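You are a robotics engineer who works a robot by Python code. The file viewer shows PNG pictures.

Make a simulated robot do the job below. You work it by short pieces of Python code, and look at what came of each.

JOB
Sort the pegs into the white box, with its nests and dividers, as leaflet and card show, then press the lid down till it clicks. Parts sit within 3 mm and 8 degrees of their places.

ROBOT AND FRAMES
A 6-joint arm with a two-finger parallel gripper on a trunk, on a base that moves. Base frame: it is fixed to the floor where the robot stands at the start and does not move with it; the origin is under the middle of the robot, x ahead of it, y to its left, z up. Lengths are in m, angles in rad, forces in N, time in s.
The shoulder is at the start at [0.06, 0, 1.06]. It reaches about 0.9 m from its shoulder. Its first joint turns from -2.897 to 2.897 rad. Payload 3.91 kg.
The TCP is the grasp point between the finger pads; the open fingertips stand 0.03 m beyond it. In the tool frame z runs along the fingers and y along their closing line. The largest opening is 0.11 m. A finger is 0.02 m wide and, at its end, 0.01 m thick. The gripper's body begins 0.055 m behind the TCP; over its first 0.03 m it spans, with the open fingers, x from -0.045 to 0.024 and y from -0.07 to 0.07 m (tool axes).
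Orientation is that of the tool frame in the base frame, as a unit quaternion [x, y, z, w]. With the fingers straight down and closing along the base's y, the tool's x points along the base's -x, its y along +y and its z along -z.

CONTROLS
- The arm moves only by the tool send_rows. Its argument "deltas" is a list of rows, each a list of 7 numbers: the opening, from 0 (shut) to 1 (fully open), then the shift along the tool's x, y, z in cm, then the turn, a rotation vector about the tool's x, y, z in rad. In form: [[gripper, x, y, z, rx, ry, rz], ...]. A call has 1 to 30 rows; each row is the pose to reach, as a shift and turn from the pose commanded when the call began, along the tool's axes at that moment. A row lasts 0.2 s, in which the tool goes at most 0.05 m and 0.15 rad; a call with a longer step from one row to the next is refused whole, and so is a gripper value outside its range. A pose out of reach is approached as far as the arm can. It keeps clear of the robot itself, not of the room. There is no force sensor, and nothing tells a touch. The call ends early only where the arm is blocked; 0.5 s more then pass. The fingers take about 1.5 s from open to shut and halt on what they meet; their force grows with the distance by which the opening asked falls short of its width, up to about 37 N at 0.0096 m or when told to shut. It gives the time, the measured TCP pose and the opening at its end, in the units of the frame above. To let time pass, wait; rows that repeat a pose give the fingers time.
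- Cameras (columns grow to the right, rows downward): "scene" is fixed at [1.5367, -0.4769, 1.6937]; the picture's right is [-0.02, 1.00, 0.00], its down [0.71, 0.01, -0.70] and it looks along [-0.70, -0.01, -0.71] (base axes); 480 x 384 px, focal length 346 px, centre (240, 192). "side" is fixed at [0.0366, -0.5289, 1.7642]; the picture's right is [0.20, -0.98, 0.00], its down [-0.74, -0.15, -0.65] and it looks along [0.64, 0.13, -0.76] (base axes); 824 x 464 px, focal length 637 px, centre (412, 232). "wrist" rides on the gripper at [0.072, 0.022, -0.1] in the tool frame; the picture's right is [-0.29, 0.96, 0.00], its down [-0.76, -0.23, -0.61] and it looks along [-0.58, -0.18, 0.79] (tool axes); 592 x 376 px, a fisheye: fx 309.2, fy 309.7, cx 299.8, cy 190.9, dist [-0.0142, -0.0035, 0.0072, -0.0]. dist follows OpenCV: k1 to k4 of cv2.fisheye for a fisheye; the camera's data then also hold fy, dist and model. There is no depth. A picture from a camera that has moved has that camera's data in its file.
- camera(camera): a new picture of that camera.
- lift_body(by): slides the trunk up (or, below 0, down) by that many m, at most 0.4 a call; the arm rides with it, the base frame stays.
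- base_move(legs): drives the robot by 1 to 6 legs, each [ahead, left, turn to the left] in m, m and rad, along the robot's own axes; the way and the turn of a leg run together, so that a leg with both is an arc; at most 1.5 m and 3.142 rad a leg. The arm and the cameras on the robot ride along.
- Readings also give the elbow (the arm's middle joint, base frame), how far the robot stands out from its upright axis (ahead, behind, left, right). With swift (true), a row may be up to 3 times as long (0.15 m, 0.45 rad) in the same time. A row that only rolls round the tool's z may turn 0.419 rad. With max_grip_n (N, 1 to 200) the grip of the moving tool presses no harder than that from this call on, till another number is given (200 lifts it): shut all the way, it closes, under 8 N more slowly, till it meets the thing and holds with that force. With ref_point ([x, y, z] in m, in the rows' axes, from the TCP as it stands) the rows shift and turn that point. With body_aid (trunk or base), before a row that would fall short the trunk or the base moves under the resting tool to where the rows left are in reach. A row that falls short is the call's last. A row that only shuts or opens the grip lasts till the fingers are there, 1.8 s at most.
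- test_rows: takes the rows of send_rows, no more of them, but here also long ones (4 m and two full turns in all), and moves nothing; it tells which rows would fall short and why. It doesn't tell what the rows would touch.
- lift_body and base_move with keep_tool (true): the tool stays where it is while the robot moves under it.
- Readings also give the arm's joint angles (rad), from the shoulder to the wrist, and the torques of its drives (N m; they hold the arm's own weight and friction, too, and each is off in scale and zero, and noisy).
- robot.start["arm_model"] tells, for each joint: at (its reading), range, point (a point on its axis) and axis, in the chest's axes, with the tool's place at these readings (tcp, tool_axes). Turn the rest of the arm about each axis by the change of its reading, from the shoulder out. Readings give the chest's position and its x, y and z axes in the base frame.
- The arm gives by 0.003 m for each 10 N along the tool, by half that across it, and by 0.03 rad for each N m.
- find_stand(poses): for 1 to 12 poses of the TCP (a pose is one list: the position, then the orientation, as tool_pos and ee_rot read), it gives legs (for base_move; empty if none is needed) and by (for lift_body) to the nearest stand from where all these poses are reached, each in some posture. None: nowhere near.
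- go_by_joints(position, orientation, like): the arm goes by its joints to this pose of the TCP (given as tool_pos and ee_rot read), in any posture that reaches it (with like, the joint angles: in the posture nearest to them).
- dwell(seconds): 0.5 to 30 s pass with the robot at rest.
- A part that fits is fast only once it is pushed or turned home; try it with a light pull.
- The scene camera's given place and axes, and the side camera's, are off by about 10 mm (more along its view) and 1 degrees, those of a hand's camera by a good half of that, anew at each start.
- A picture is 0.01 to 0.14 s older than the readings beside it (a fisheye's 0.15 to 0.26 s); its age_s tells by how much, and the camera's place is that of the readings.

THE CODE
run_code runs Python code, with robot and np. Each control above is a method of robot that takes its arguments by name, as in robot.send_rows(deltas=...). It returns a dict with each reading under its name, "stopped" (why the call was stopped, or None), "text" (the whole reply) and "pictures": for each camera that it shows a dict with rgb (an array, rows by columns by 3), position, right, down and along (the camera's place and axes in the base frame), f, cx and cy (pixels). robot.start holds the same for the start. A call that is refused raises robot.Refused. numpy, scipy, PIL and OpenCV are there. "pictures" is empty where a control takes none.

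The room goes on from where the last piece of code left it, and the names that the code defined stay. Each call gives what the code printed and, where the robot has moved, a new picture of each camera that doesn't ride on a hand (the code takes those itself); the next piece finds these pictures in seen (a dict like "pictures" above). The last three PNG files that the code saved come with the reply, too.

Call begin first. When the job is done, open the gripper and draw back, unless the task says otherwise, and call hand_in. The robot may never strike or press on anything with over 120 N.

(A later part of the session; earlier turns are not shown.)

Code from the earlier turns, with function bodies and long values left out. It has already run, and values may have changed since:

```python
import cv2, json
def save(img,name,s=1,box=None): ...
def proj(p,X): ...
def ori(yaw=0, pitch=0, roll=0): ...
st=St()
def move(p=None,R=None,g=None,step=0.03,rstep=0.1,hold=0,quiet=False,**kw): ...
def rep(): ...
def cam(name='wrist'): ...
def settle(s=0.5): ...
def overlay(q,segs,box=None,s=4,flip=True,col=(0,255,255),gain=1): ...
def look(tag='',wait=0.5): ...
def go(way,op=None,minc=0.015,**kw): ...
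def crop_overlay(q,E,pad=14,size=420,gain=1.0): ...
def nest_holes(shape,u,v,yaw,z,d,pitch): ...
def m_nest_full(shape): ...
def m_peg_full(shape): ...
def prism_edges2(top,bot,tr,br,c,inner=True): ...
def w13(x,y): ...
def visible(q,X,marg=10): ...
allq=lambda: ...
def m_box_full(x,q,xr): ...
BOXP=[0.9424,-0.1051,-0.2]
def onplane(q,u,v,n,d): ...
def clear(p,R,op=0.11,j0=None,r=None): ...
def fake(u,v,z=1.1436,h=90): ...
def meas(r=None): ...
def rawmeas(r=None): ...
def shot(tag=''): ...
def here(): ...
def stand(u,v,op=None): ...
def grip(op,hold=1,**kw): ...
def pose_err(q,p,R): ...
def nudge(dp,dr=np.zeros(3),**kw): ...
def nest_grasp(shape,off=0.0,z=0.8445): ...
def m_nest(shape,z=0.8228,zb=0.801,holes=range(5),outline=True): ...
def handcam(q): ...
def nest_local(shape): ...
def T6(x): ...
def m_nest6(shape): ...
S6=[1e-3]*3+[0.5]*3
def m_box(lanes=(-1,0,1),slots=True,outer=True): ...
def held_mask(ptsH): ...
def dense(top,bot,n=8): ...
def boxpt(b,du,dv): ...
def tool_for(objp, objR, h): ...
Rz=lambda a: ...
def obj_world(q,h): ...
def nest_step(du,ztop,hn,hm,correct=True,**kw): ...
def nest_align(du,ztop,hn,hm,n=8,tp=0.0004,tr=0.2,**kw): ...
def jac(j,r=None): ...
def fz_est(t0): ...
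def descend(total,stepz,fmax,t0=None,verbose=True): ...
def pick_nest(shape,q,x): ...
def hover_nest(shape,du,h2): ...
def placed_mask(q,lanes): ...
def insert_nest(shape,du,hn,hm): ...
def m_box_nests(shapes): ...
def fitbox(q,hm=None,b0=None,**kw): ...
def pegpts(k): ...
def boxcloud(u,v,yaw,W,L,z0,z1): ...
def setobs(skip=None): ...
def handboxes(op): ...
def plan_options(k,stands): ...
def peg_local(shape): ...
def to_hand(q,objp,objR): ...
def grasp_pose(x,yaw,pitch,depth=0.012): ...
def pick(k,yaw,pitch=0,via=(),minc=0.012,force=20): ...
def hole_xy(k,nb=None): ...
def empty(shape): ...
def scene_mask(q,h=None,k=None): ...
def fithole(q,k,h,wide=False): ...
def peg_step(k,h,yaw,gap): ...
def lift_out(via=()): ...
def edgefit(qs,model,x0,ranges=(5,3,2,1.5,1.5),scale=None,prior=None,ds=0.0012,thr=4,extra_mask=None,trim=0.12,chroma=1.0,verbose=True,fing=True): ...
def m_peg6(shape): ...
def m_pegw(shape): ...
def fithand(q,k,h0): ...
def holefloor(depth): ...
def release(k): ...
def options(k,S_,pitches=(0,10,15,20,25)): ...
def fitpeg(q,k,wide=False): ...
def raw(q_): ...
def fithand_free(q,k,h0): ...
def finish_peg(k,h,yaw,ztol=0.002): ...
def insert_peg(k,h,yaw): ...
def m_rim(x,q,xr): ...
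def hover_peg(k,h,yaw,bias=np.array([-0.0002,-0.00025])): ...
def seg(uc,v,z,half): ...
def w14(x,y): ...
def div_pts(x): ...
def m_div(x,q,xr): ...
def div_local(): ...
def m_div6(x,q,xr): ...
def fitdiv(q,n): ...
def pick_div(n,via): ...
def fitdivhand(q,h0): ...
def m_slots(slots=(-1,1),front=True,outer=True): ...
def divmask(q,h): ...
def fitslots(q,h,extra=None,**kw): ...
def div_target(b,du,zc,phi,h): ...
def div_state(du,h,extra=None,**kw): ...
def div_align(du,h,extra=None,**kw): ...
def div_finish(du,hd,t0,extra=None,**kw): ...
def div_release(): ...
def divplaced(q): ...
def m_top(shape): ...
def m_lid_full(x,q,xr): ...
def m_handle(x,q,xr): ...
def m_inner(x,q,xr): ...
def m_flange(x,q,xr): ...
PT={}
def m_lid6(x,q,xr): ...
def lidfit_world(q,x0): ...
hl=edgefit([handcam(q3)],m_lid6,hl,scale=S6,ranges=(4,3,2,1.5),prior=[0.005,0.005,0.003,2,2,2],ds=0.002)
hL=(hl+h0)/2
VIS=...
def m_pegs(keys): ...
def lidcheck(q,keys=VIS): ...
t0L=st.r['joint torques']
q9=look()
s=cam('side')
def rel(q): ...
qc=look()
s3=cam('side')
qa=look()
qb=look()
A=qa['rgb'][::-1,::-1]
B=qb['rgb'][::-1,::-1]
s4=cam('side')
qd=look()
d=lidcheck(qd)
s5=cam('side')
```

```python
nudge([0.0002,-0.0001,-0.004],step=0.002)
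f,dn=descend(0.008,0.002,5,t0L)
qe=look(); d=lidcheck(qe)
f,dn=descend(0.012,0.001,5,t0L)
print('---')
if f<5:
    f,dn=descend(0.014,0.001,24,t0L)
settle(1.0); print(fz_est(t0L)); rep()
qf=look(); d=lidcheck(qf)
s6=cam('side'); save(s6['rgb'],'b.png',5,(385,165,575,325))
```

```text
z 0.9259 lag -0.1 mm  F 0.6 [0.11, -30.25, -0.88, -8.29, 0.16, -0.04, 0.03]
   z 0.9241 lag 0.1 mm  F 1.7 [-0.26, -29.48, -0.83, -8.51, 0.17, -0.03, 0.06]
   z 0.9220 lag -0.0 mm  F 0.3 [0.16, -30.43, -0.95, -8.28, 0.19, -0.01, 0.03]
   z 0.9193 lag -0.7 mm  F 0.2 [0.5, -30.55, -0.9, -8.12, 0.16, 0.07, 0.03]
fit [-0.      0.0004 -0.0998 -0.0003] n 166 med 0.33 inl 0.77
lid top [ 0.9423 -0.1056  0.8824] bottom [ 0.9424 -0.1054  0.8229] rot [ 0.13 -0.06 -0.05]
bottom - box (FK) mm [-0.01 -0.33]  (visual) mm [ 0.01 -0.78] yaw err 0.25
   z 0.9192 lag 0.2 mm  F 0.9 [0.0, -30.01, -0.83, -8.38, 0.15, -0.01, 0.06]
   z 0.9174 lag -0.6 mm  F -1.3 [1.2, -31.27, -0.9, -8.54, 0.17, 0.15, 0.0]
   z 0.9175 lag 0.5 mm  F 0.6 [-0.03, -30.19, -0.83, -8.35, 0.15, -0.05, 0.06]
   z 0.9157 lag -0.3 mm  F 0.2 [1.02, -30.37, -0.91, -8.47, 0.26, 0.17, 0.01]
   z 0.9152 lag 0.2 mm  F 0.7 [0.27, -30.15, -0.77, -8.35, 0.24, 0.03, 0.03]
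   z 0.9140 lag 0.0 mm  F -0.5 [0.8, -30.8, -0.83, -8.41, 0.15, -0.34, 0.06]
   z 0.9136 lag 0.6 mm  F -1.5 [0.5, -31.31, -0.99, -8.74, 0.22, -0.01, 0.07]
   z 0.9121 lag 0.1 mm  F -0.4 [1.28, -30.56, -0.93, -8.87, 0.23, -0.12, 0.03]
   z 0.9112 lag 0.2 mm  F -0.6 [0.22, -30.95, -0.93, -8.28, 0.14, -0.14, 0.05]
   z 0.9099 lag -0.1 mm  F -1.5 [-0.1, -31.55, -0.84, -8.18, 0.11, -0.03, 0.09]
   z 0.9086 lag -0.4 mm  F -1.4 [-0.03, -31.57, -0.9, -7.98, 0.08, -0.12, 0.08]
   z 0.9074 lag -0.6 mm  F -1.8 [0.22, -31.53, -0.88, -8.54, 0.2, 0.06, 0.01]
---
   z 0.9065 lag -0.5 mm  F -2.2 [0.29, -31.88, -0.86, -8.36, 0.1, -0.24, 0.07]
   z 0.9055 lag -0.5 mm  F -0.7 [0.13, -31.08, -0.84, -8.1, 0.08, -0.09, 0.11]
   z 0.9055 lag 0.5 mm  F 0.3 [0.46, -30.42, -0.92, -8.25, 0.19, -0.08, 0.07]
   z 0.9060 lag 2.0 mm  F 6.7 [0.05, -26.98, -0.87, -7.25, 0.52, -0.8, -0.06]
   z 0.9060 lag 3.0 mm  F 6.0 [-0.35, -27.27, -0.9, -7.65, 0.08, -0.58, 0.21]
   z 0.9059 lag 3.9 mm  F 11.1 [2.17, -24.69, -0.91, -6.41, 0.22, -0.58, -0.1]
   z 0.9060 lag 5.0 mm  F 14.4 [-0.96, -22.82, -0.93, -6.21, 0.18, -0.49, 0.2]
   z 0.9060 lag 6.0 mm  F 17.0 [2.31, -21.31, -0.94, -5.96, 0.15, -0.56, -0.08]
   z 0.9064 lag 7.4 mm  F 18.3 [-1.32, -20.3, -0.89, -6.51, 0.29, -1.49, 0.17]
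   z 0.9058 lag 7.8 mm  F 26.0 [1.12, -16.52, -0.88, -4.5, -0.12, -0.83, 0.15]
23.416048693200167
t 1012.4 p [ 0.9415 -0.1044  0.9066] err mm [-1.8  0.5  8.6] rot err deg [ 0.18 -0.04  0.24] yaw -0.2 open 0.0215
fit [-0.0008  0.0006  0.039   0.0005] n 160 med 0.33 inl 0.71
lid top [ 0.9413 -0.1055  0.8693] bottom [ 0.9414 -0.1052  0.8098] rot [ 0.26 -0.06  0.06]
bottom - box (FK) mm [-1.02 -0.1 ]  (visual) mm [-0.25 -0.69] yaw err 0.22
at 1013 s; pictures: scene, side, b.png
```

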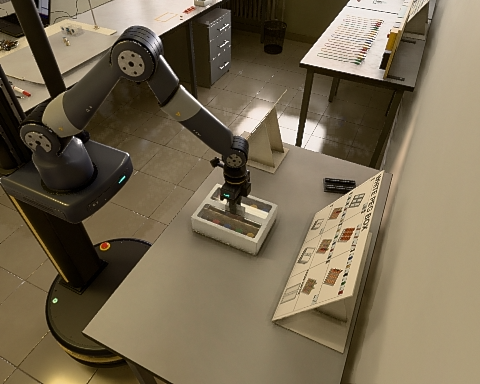

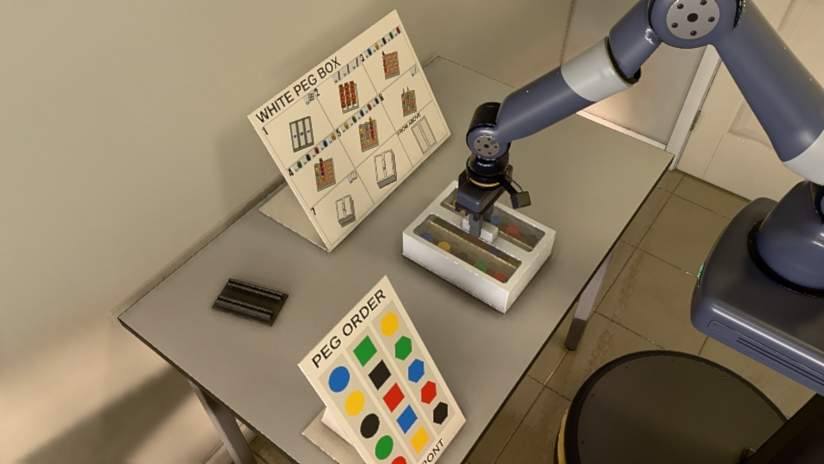

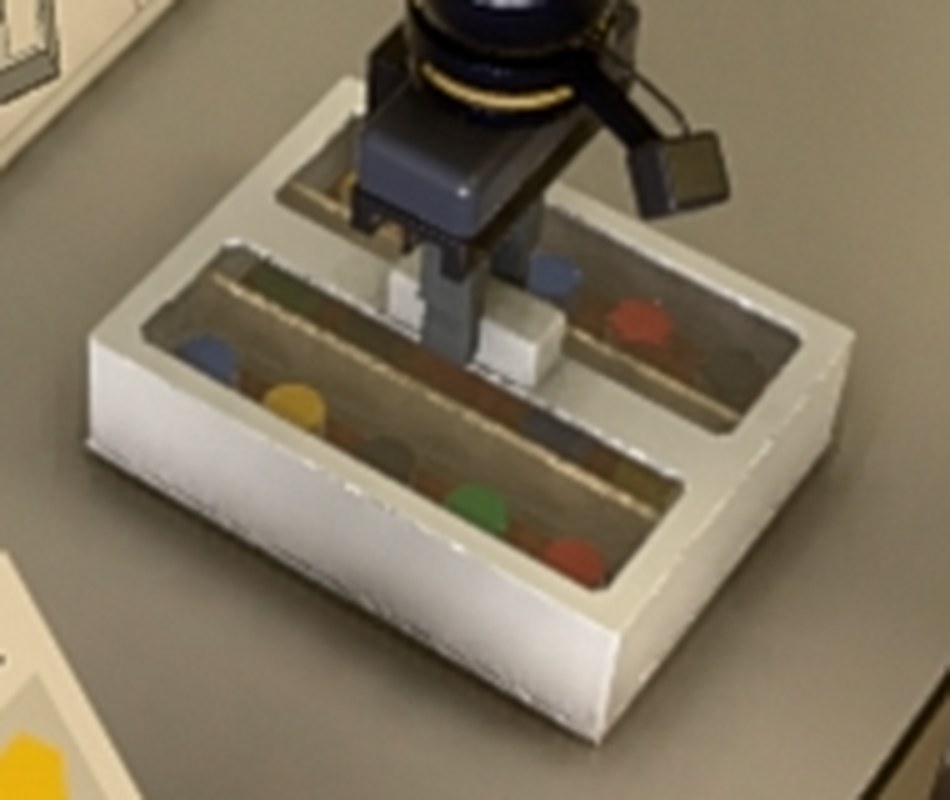

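```python
move([st.p[0],st.p[1],0.9050],step=0.002,tol=0.02); settle(0.5); print(fz_est(t0L))
qa=look()
for i in range(8):
    move(st.p+[0,0,0.0005],step=0.002,tol=0.02,quiet=True); settle(0.5)
    pm,_=meas(); f=fz_est(t0L); print('cmd %.4f z %.4f F %.1f'%(st.p[2],pm[2],f),st.r['joint torques'])
    if f<-3.5 or pm[2]>0.9078 or st.p[2]>0.9083: break
qb=look(); print('F',fz_est(t0L))
print(rel(qa),qa['ep'],rel(qb),qb['ep'])
A=qa['rgb'][::-1,::-1];B=qb['rgb'][::-1,::-1]
save(np.clip(128+3*(B.astype(int)-A.astype(int)),0,255).astype(np.uint8),'a.png',2)
s4=cam('side'); save(np.hstack([s6['rgb'][165:325,385:575],s4['rgb'][165:325,385:575]]),'b.png',4)
```

```text
t 1013.9 p [ 0.9423 -0.1049  0.9053] err mm [-1.  -0.   0.3] rot err deg [ 0.1  -0.07  0.24] yaw -0.2 open 0.0215
4.051122043243743
cmd 0.9055 z 0.9054 F 1.4 [2.23, -29.89, -0.95, -7.95, 0.02, -0.13, -0.05]
cmd 0.9060 z 0.9047 F 1.0 [2.43, -30.1, -0.88, -7.97, -0.03, -0.15, -0.04]
cmd 0.9065 z 0.9054 F -2.3 [2.11, -31.71, -0.91, -8.86, -0.34, -0.07, 0.15]
cmd 0.9070 z 0.9054 F -3.0 [2.15, -32.01, -0.78, -9.1, -0.33, -0.15, 0.15]
cmd 0.9075 z 0.9052 F -6.6 [2.45, -33.87, -0.87, -9.91, -0.03, -0.16, -0.04]
F -7.240590939411498
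[ 0.0002  0.0004  0.1119 -0.0006] [ 0.943  -0.105   0.9049] [-0.0004  0.0009 -0.0407 -0.0007] [ 0.9423 -0.1047  0.9052]
at 1020 s; pictures: scene, side, a.png, b.png
```

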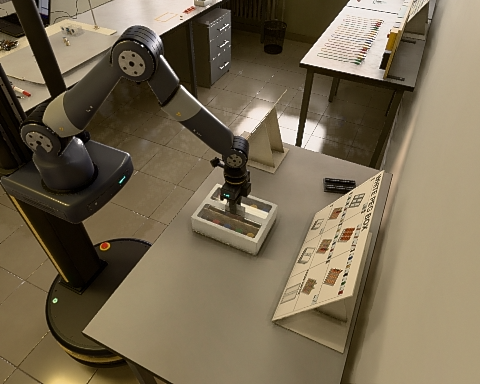

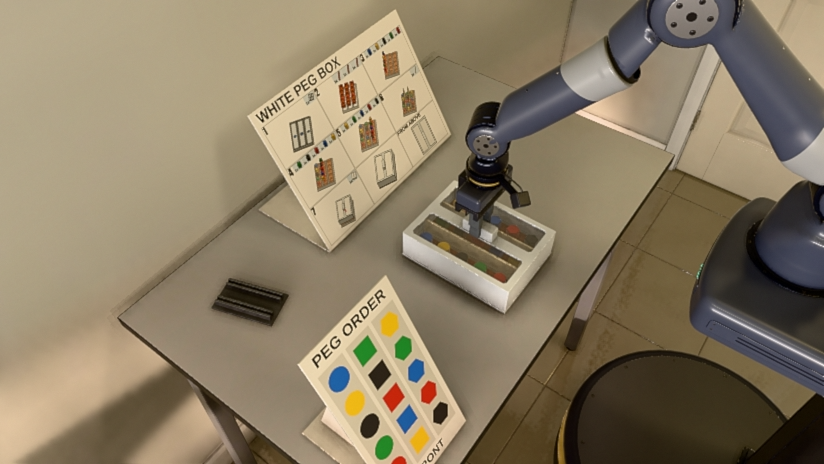

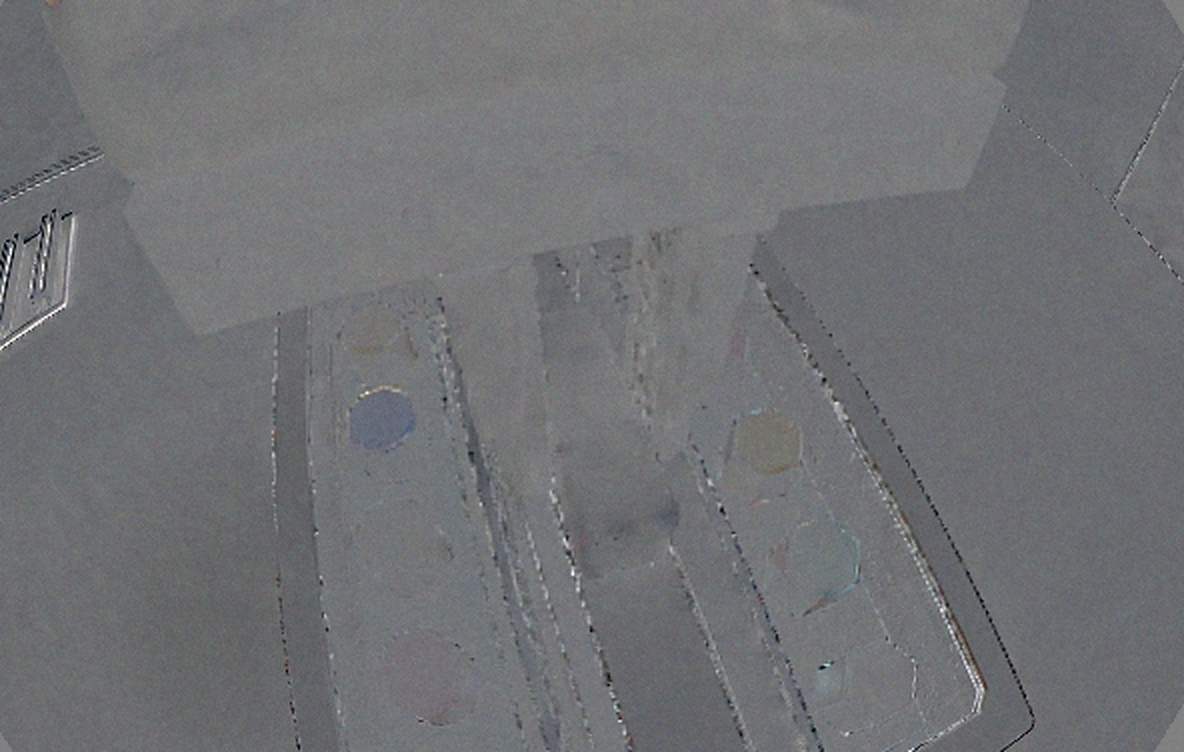

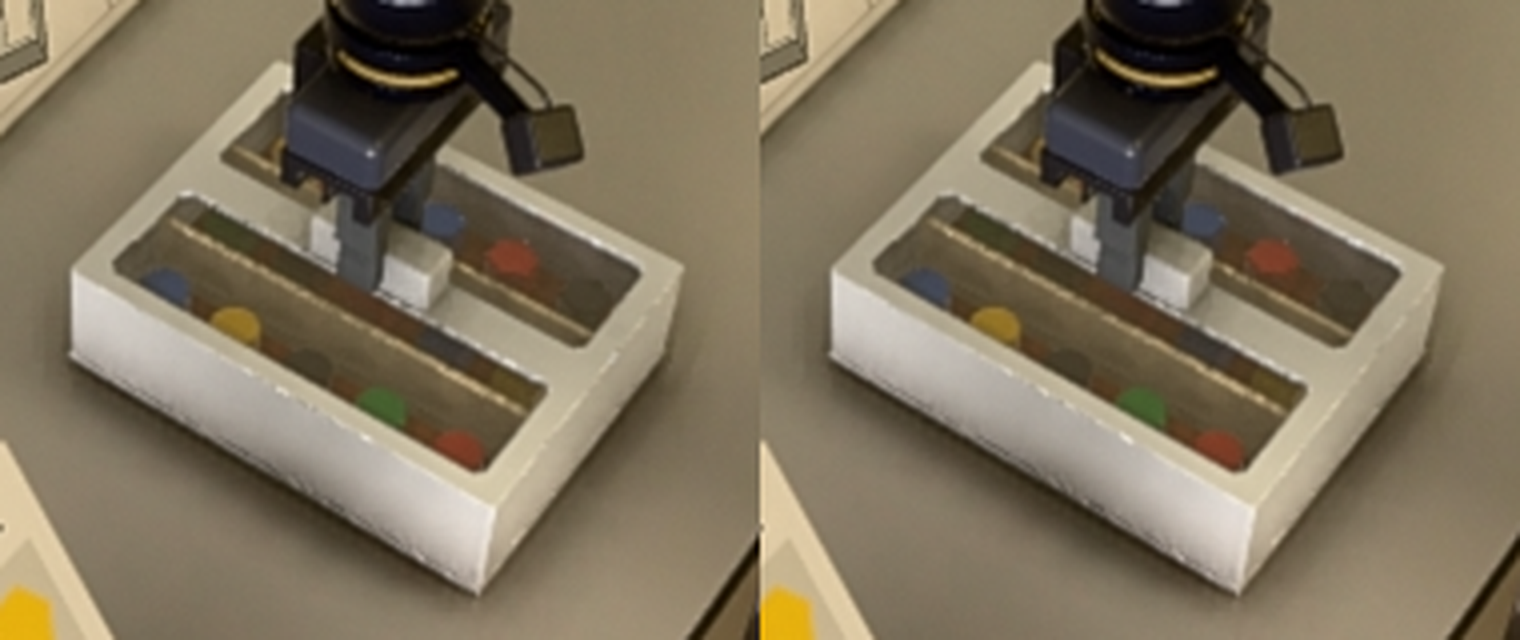

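```python
move([st.p[0]-0.0004,st.p[1],0.9040],step=0.002,tol=0.02); settle(0.5); print(fz_est(t0L),st.r['joint torques'])
qg=look()
for op in (0.016,0.022,0.030,0.050):
    print(op,grip(op,hold=2)); settle(0.5); print('  F %.1f'%fz_est(t0L),meas()[0])
qh=look()
move(st.p+[0,0,0.04],step=0.005)
move(st.p+[0,0,0.06],step=0.015)
qi=look()
xl=lidfit_world(qi,[BOXP[0],BOXP[1],0.8683,0,0,BOXP[2]])
save(np.vstack([overlay(qh,[],s=2),overlay(qi,m_lid6(xl,qi,xl),s=2)]),'a.png')
s7=cam('side'); save(np.hstack([s6['rgb'][165:325,385:575],s7['rgb'][165:325,385:575]]),'b.png',4)
```

```text
t 1020.2 p [ 0.9418 -0.1054  0.9051] err mm [-1.  -0.5  1.1] rot err deg [-0.1  -0.13  0.2 ] yaw -0.2 open 0.0215
4.119814417230494 [-0.11, -28.76, -0.87, -6.75, 0.5, -0.26, -0.05]
0.016 0.0216
  F 6.1 [ 0.9421 -0.1053  0.9051]
0.022 0.0221
  F 1.1 [ 0.9415 -0.1038  0.9032]
0.03 0.0302
  F 2.2 [ 0.9408 -0.1038  0.9036]
0.05 0.0497
  F 2.6 [ 0.9406 -0.1043  0.9041]
t 1028.9 p [ 0.9409 -0.1043  0.9433] err mm [-2.   0.6 -0.7] rot err deg [ 0.15 -0.16  0.1 ] yaw -0.3 open 0.0497
t 1030.3 p [ 0.942  -0.1044  1.0034] err mm [-0.9  0.5 -0.6] rot err deg [ 0.12 -0.14  0.05] yaw -0.4 open 0.0497
fit [ 0.942  -0.1054  0.8684  0.0056 -0.0029 -0.3444] n 199 med 0.24 inl 0.95
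at 1031 s; pictures: scene, side, a.png, b.png
```

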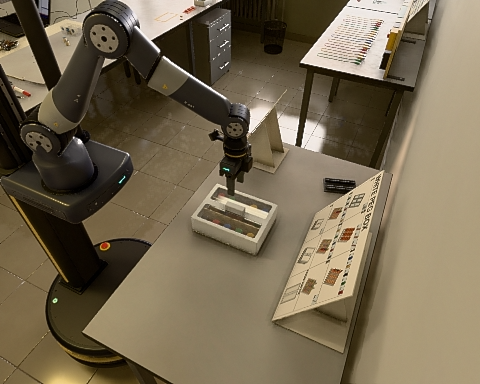

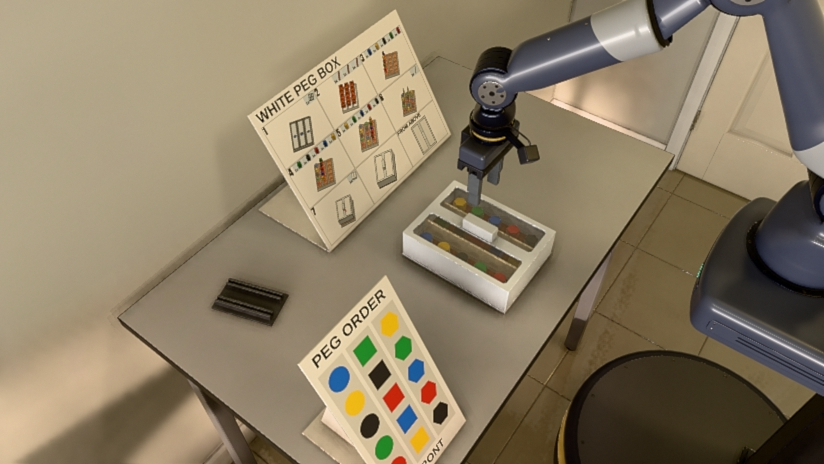

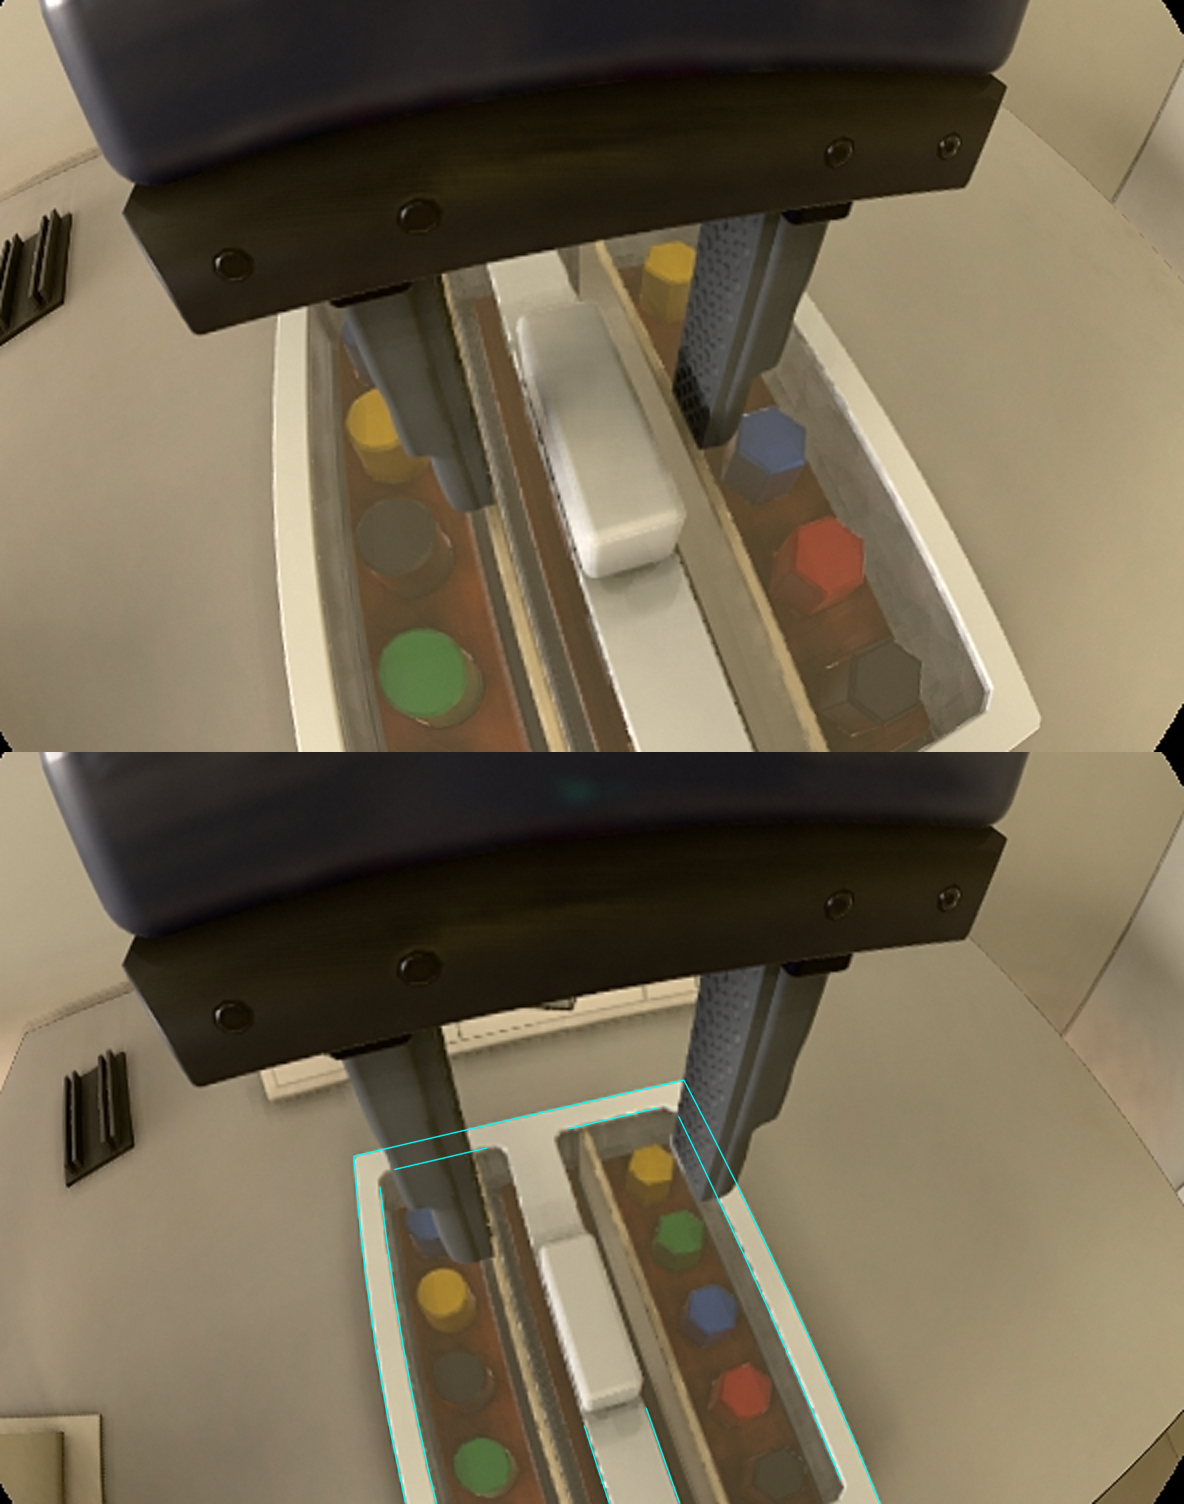

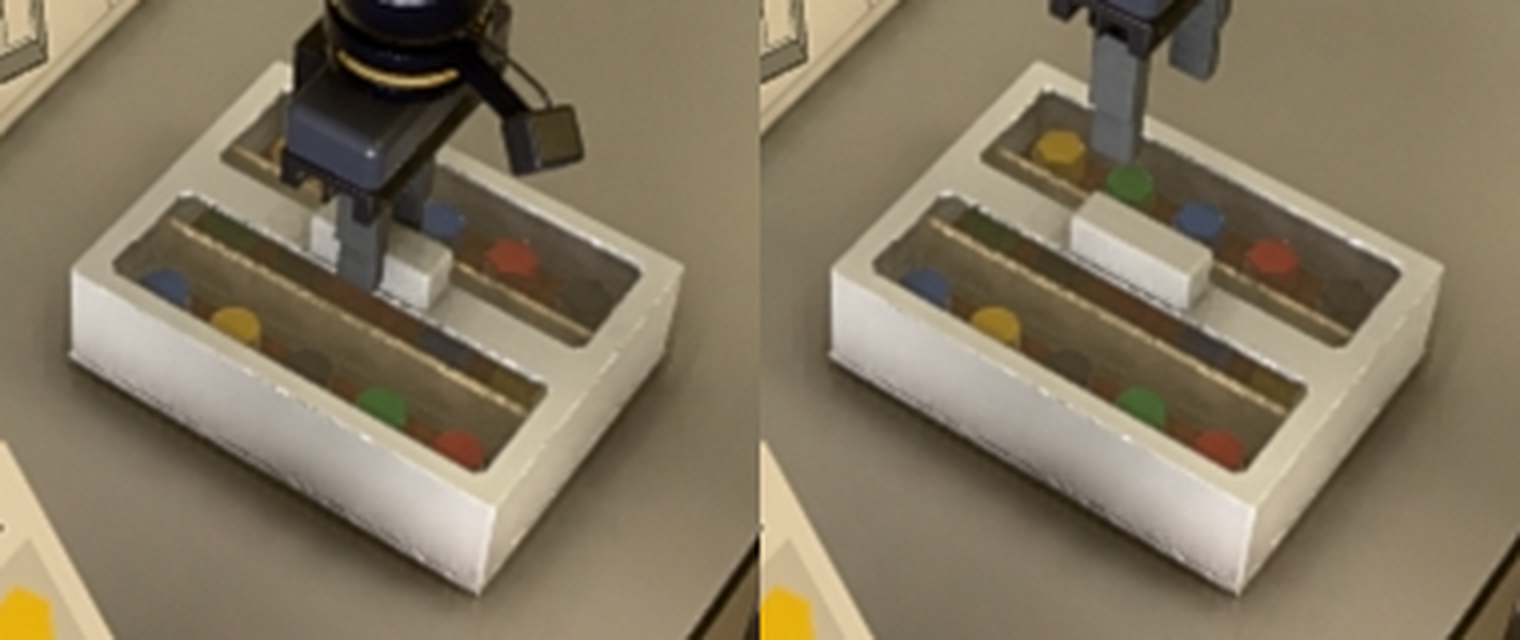

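```python
def shift(a,b,mask):
    ga=cv2.GaussianBlur(a.astype(np.float32).mean(2),(0,0),0.8);gb=cv2.GaussianBlur(b.astype(np.float32).mean(2),(0,0),0.8)
    W=np.eye(2,3,dtype=np.float32)
    cc,W=cv2.findTransformECC(gb,ga,W,cv2.MOTION_TRANSLATION,(3,100,1e-6),mask,1)
    return -W[:,2].round(3),round(cc,4)
# side camera: lid's near corners/edges
m=np.zeros((464,824),np.uint8)
cv2.polylines(m,[np.array([[420,214],[403,233],[508,291],[555,232]],np.int32)],False,255,9)
cv2.line(m,(403,233),(403,248),255,9);cv2.line(m,(508,291),(506,305),255,9)
for n,x in [('press1',s),('unlatched press',s3),('press3',s6),('pull',s4),('final',s7)]:
    print(n,shift(s4['rgb'],x['rgb'],m))
# wrist camera: pegs relative to the hand
mw=np.zeros((376,592),np.uint8)
for k in [('round','yellow'),('round','green'),('hex','blue'),('hex','red')]:
    uv=proj(qb,np.array([[PT[k][0],PT[k][1],PT[k][3]]]))[0]; cv2.circle(mw,tuple(int(t) for t in uv),28,255,-1)
for n,x in [('press1',q9),('unlatched press',qc),('press3',qf),('before pull',qa),('pull',qb),('after unloading',qg)]:
    print(n,shift(qb['rgb'],x['rgb'],mw))
A=qb['rgb'][::-1,::-1];B=qg['rgb'][::-1,::-1]
save(np.clip(128+3*(B.astype(int)-A.astype(int)),0,255).astype(np.uint8),'a.png',2)
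```

```text
press1 (array([0.015, 0.036], dtype=float32), 0.9987)
unlatched press (array([-0.158,  0.084], dtype=float32), 0.9945)
press3 (array([0.011, 0.004], dtype=float32), 0.9992)
pull (array([-0., -0.], dtype=float32), 1.0)
final (array([-0.037,  0.159], dtype=float32), 0.9924)
press1 (array([-0.09 , -0.133], dtype=float32), 0.9969)
unlatched press (array([-0.468, -0.742], dtype=float32), 0.9929)
press3 (array([-0.081, -0.17 ], dtype=float32), 0.9959)
before pull (array([-0.084, -0.141], dtype=float32), 0.9965)
pull (array([0., 0.], dtype=float32), 1.0)
after unloading (array([ 0.109, -0.081], dtype=float32), 0.9976)
at 1031 s; pictures: a.png
```

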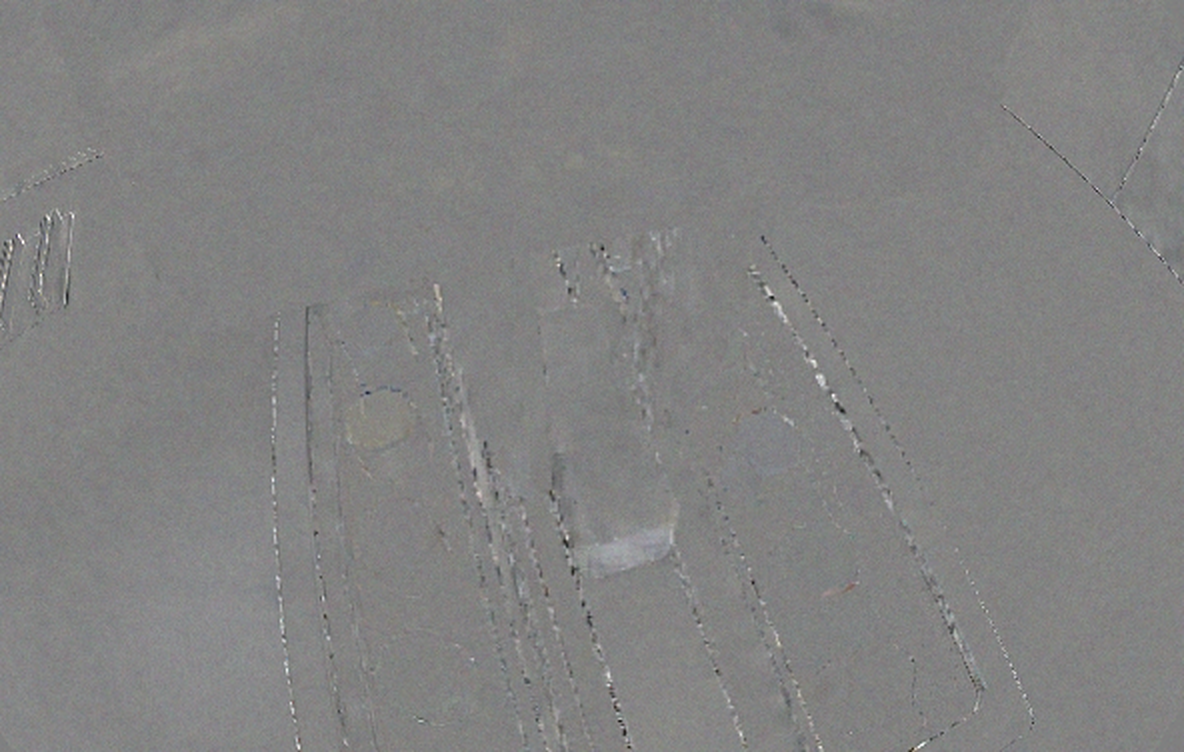

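```python
K2=[('round','green'),('round','black'),('hex','blue'),('hex','red'),('hex','black')]
def relfit(q):
    lp,lR=obj_world(q,hL)
    x0=np.r_[0.942,-0.1054,0.8684,0,0,-0.2]
    a=edgefit([q],m_lid6,x0,scale=S6,ranges=(4,3,2,1.5),prior=[0.005,0.005,0.003,0.01,0.01,1],ds=0.0015,verbose=False)
    d=edgefit([q],m_pegs(K2),np.zeros(4),scale=[1e-3,1e-3,0.5,1e-3],ranges=(4,3,2,1.5),prior=[0.005,0.005,1,0.003],ds=0.0012,verbose=False)
    return np.r_[(a[:2]-BOXP[:2]-d[:2])*1000,(a[2]-d[3])*1000,a[5]-d[2]].round(2)
for n,x in [('press1',q9),('unlatched press',qc),('press3',qf),('before pull',qa),('pull',qb),('after unloading',qg),('opened',qh)]:
    print(n,relfit(x))
def gm(a):
    g=cv2.GaussianBlur(np.log(a.astype(np.float32).mean(2)+5),(0,0),0.7)
    e=np.hypot(cv2.Sobel(g,cv2.CV_32F,1,0),cv2.Sobel(g,cv2.CV_32F,0,1));return np.repeat(e[...,None],3,2)*100
for n,x in [('press1',s),('unlatched press',s3),('press3',s6),('pull',s4),('final',s7)]:
    print(n,shift(gm(s4['rgb']),gm(x['rgb']),m))
D=lambda a,b:np.clip(128+3*(b['rgb'].astype(int)-a['rgb'].astype(int)),0,255).astype(np.uint8)[165:325,385:575]
save(np.hstack([D(s4,s3),D(s4,s7)]),'a.png',4)
```

```text
press1 [  0.26  -0.19 868.32  -0.38]
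unlatched press [  0.23   0.35 867.93  -0.4 ]
press3 [  0.23  -0.21 868.4   -0.37]
before pull [  0.2   -0.27 868.4   -0.35]
pull [  0.27  -0.31 868.22  -0.35]
after unloading [  0.18  -0.26 868.42  -0.33]
opened [  0.15  -0.51 868.23  -0.23]
press1 (array([0.079, 0.06 ], dtype=float32), 0.9968)
unlatched press (array([-0.311, -0.019], dtype=float32), 0.9941)
press3 (array([0.009, 0.002], dtype=float32), 0.9994)
pull (array([-0.,  0.], dtype=float32), 1.0)
final (array([-0.007, -0.01 ], dtype=float32), 0.9966)
at 1031 s; pictures: a.png
```

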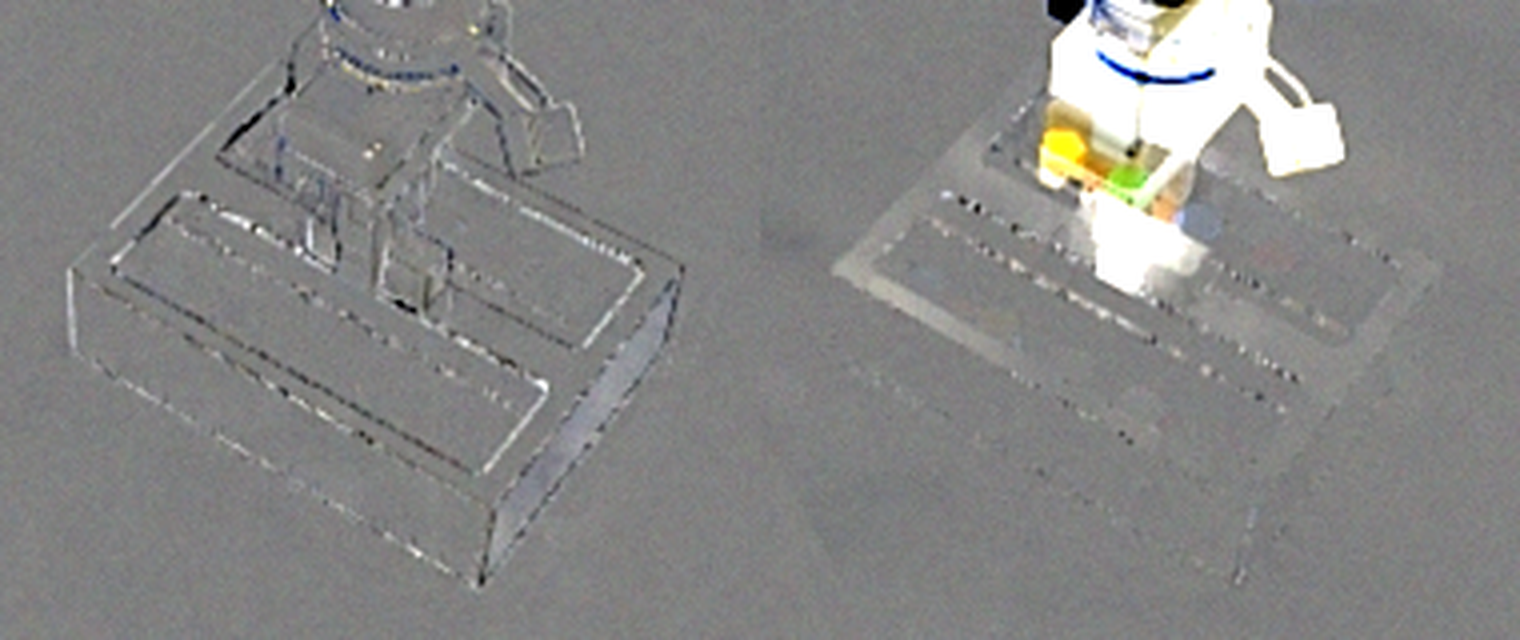

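```python
grip(0.11,hold=2)
go([(np.array([0.965,-0.06,1.03]),ori(0,0))],step=0.02)
qj=look()
go([(np.array([0.915,-0.06,1.03]),ori(0,0))],step=0.02)
qk=look()
go([(np.array([1.0,-0.20,1.15]),ori(0,0))],step=0.03)
ql=look()
xl=edgefit([qj,qk],m_lid6,xl,scale=S6,ranges=(3,2,1.5),prior=[0.005,0.005,0.003,2,2,2],ds=0.002)
save(np.vstack([overlay(qj,[],s=2.2,gain=1.15),overlay(qk,[],s=2.2,gain=1.15)]),'a.png')
s8=cam('side'); save(s8['rgb'],'b.png',3,(230,150,590,464))
print(shift(gm(s4['rgb']),gm(s8['rgb']),m))
```

```text
clearance 0.221 ('card', 'fingers') min|j5| 1.03 min j3 1.17 ik err 0.0000 end j [-0.29  0.85  0.    1.17  0.    1.12  0.29]
t 1033.4 p [ 0.9639 -0.0587  1.0297] err mm [-1.1  1.3 -0.3] rot err deg [-0.22  0.25 -0.29] yaw -0.3 open 0.1095
clearance 0.191 ('card', 'fingers') min|j5| 1.13 min j3 1.10 ik err 0.0000 end j [-0.37  0.89  0.    1.1   0.    1.16  0.37]
t 1034.8 p [ 0.9131 -0.0596  1.0287] err mm [-1.9  0.4 -1.3] rot err deg [-0.24  0.04 -0.3 ] yaw -0.3 open 0.1095
clearance 0.196 ('card', 'fingers') min|j5| 1.14 min j3 1.16 ik err 0.0000 end j [-0.3   0.34  0.    1.58  0.    1.22  0.3 ]
t 1037.7 p [ 0.9998 -0.1982  1.1482] err mm [-0.2  1.8 -1.8] rot err deg [-0.26  0.16 -0.28] yaw -0.3 open 0.1095
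fit [ 0.9421 -0.1057  0.8681  0.352   0.0063 -0.209 ] n 375 med 0.19 inl 0.97
(array([ 0.004, -0.065], dtype=float32), 0.9942)
at 1038 s; pictures: scene, side, a.png, b.png
```

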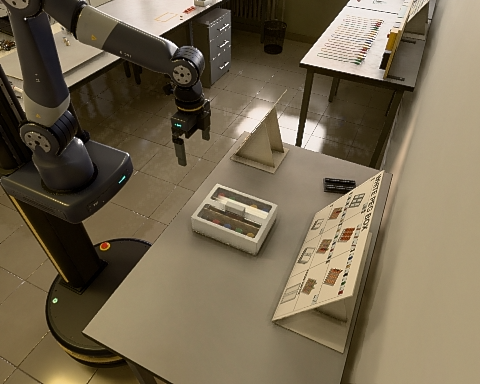

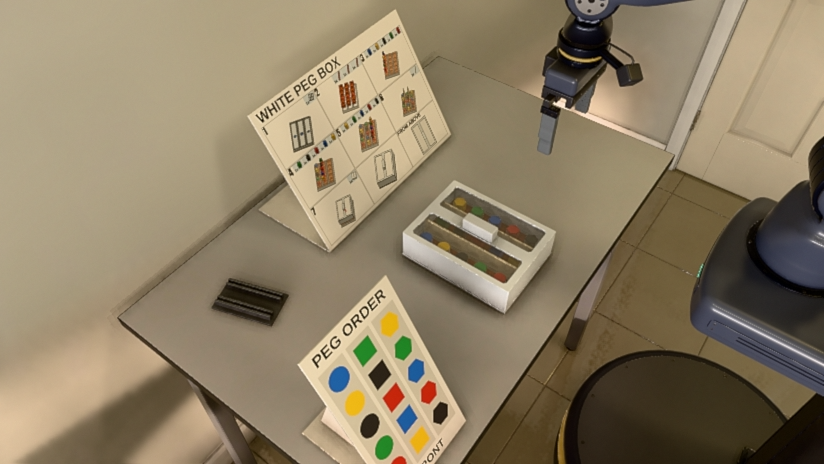

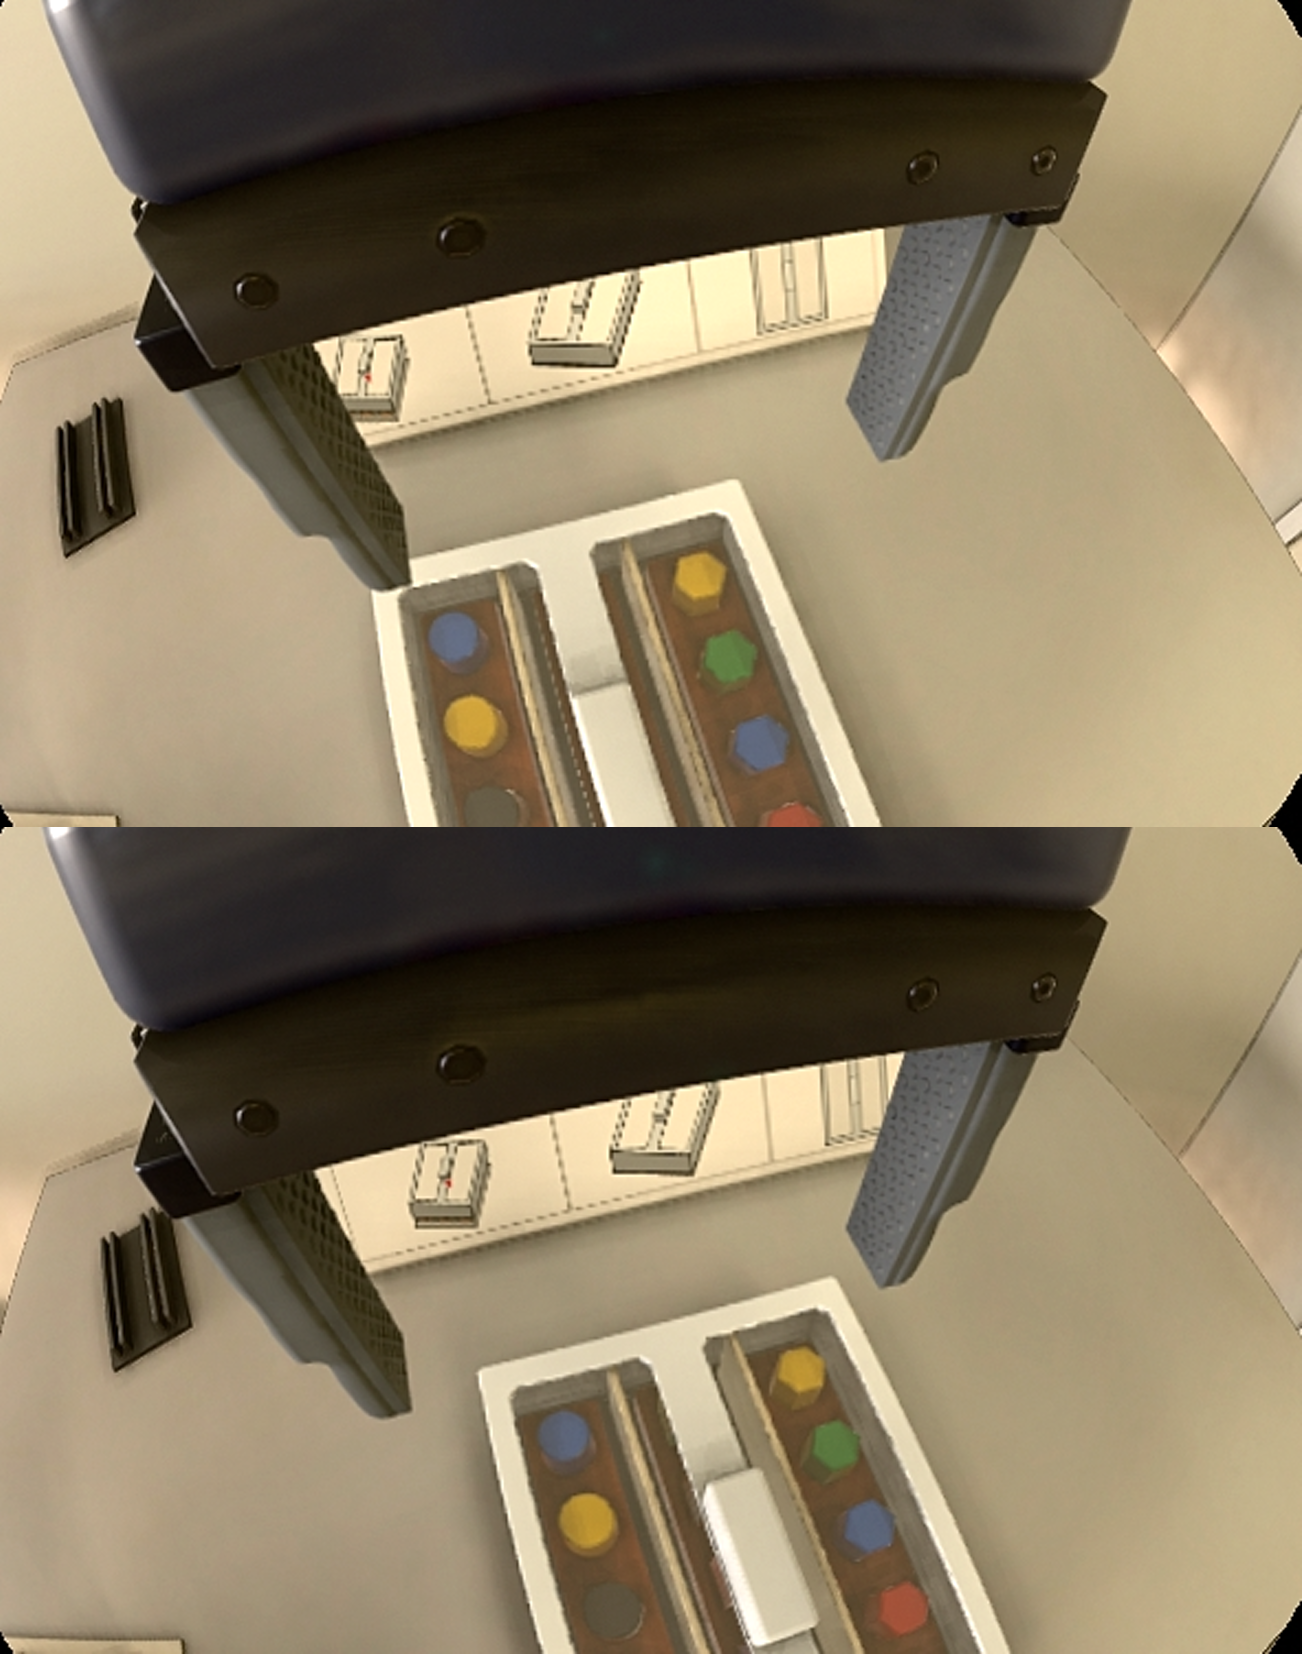

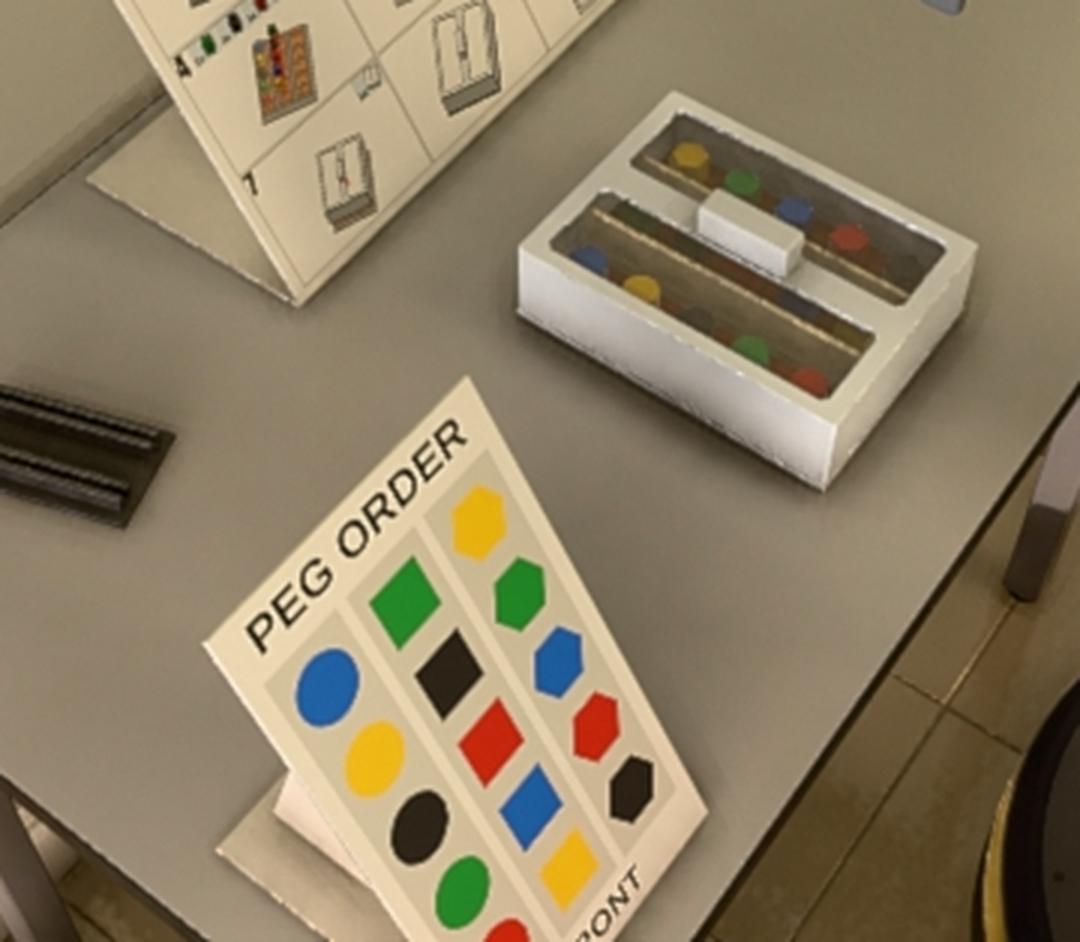

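Request:
hand_in()

```text
Handed in.
```

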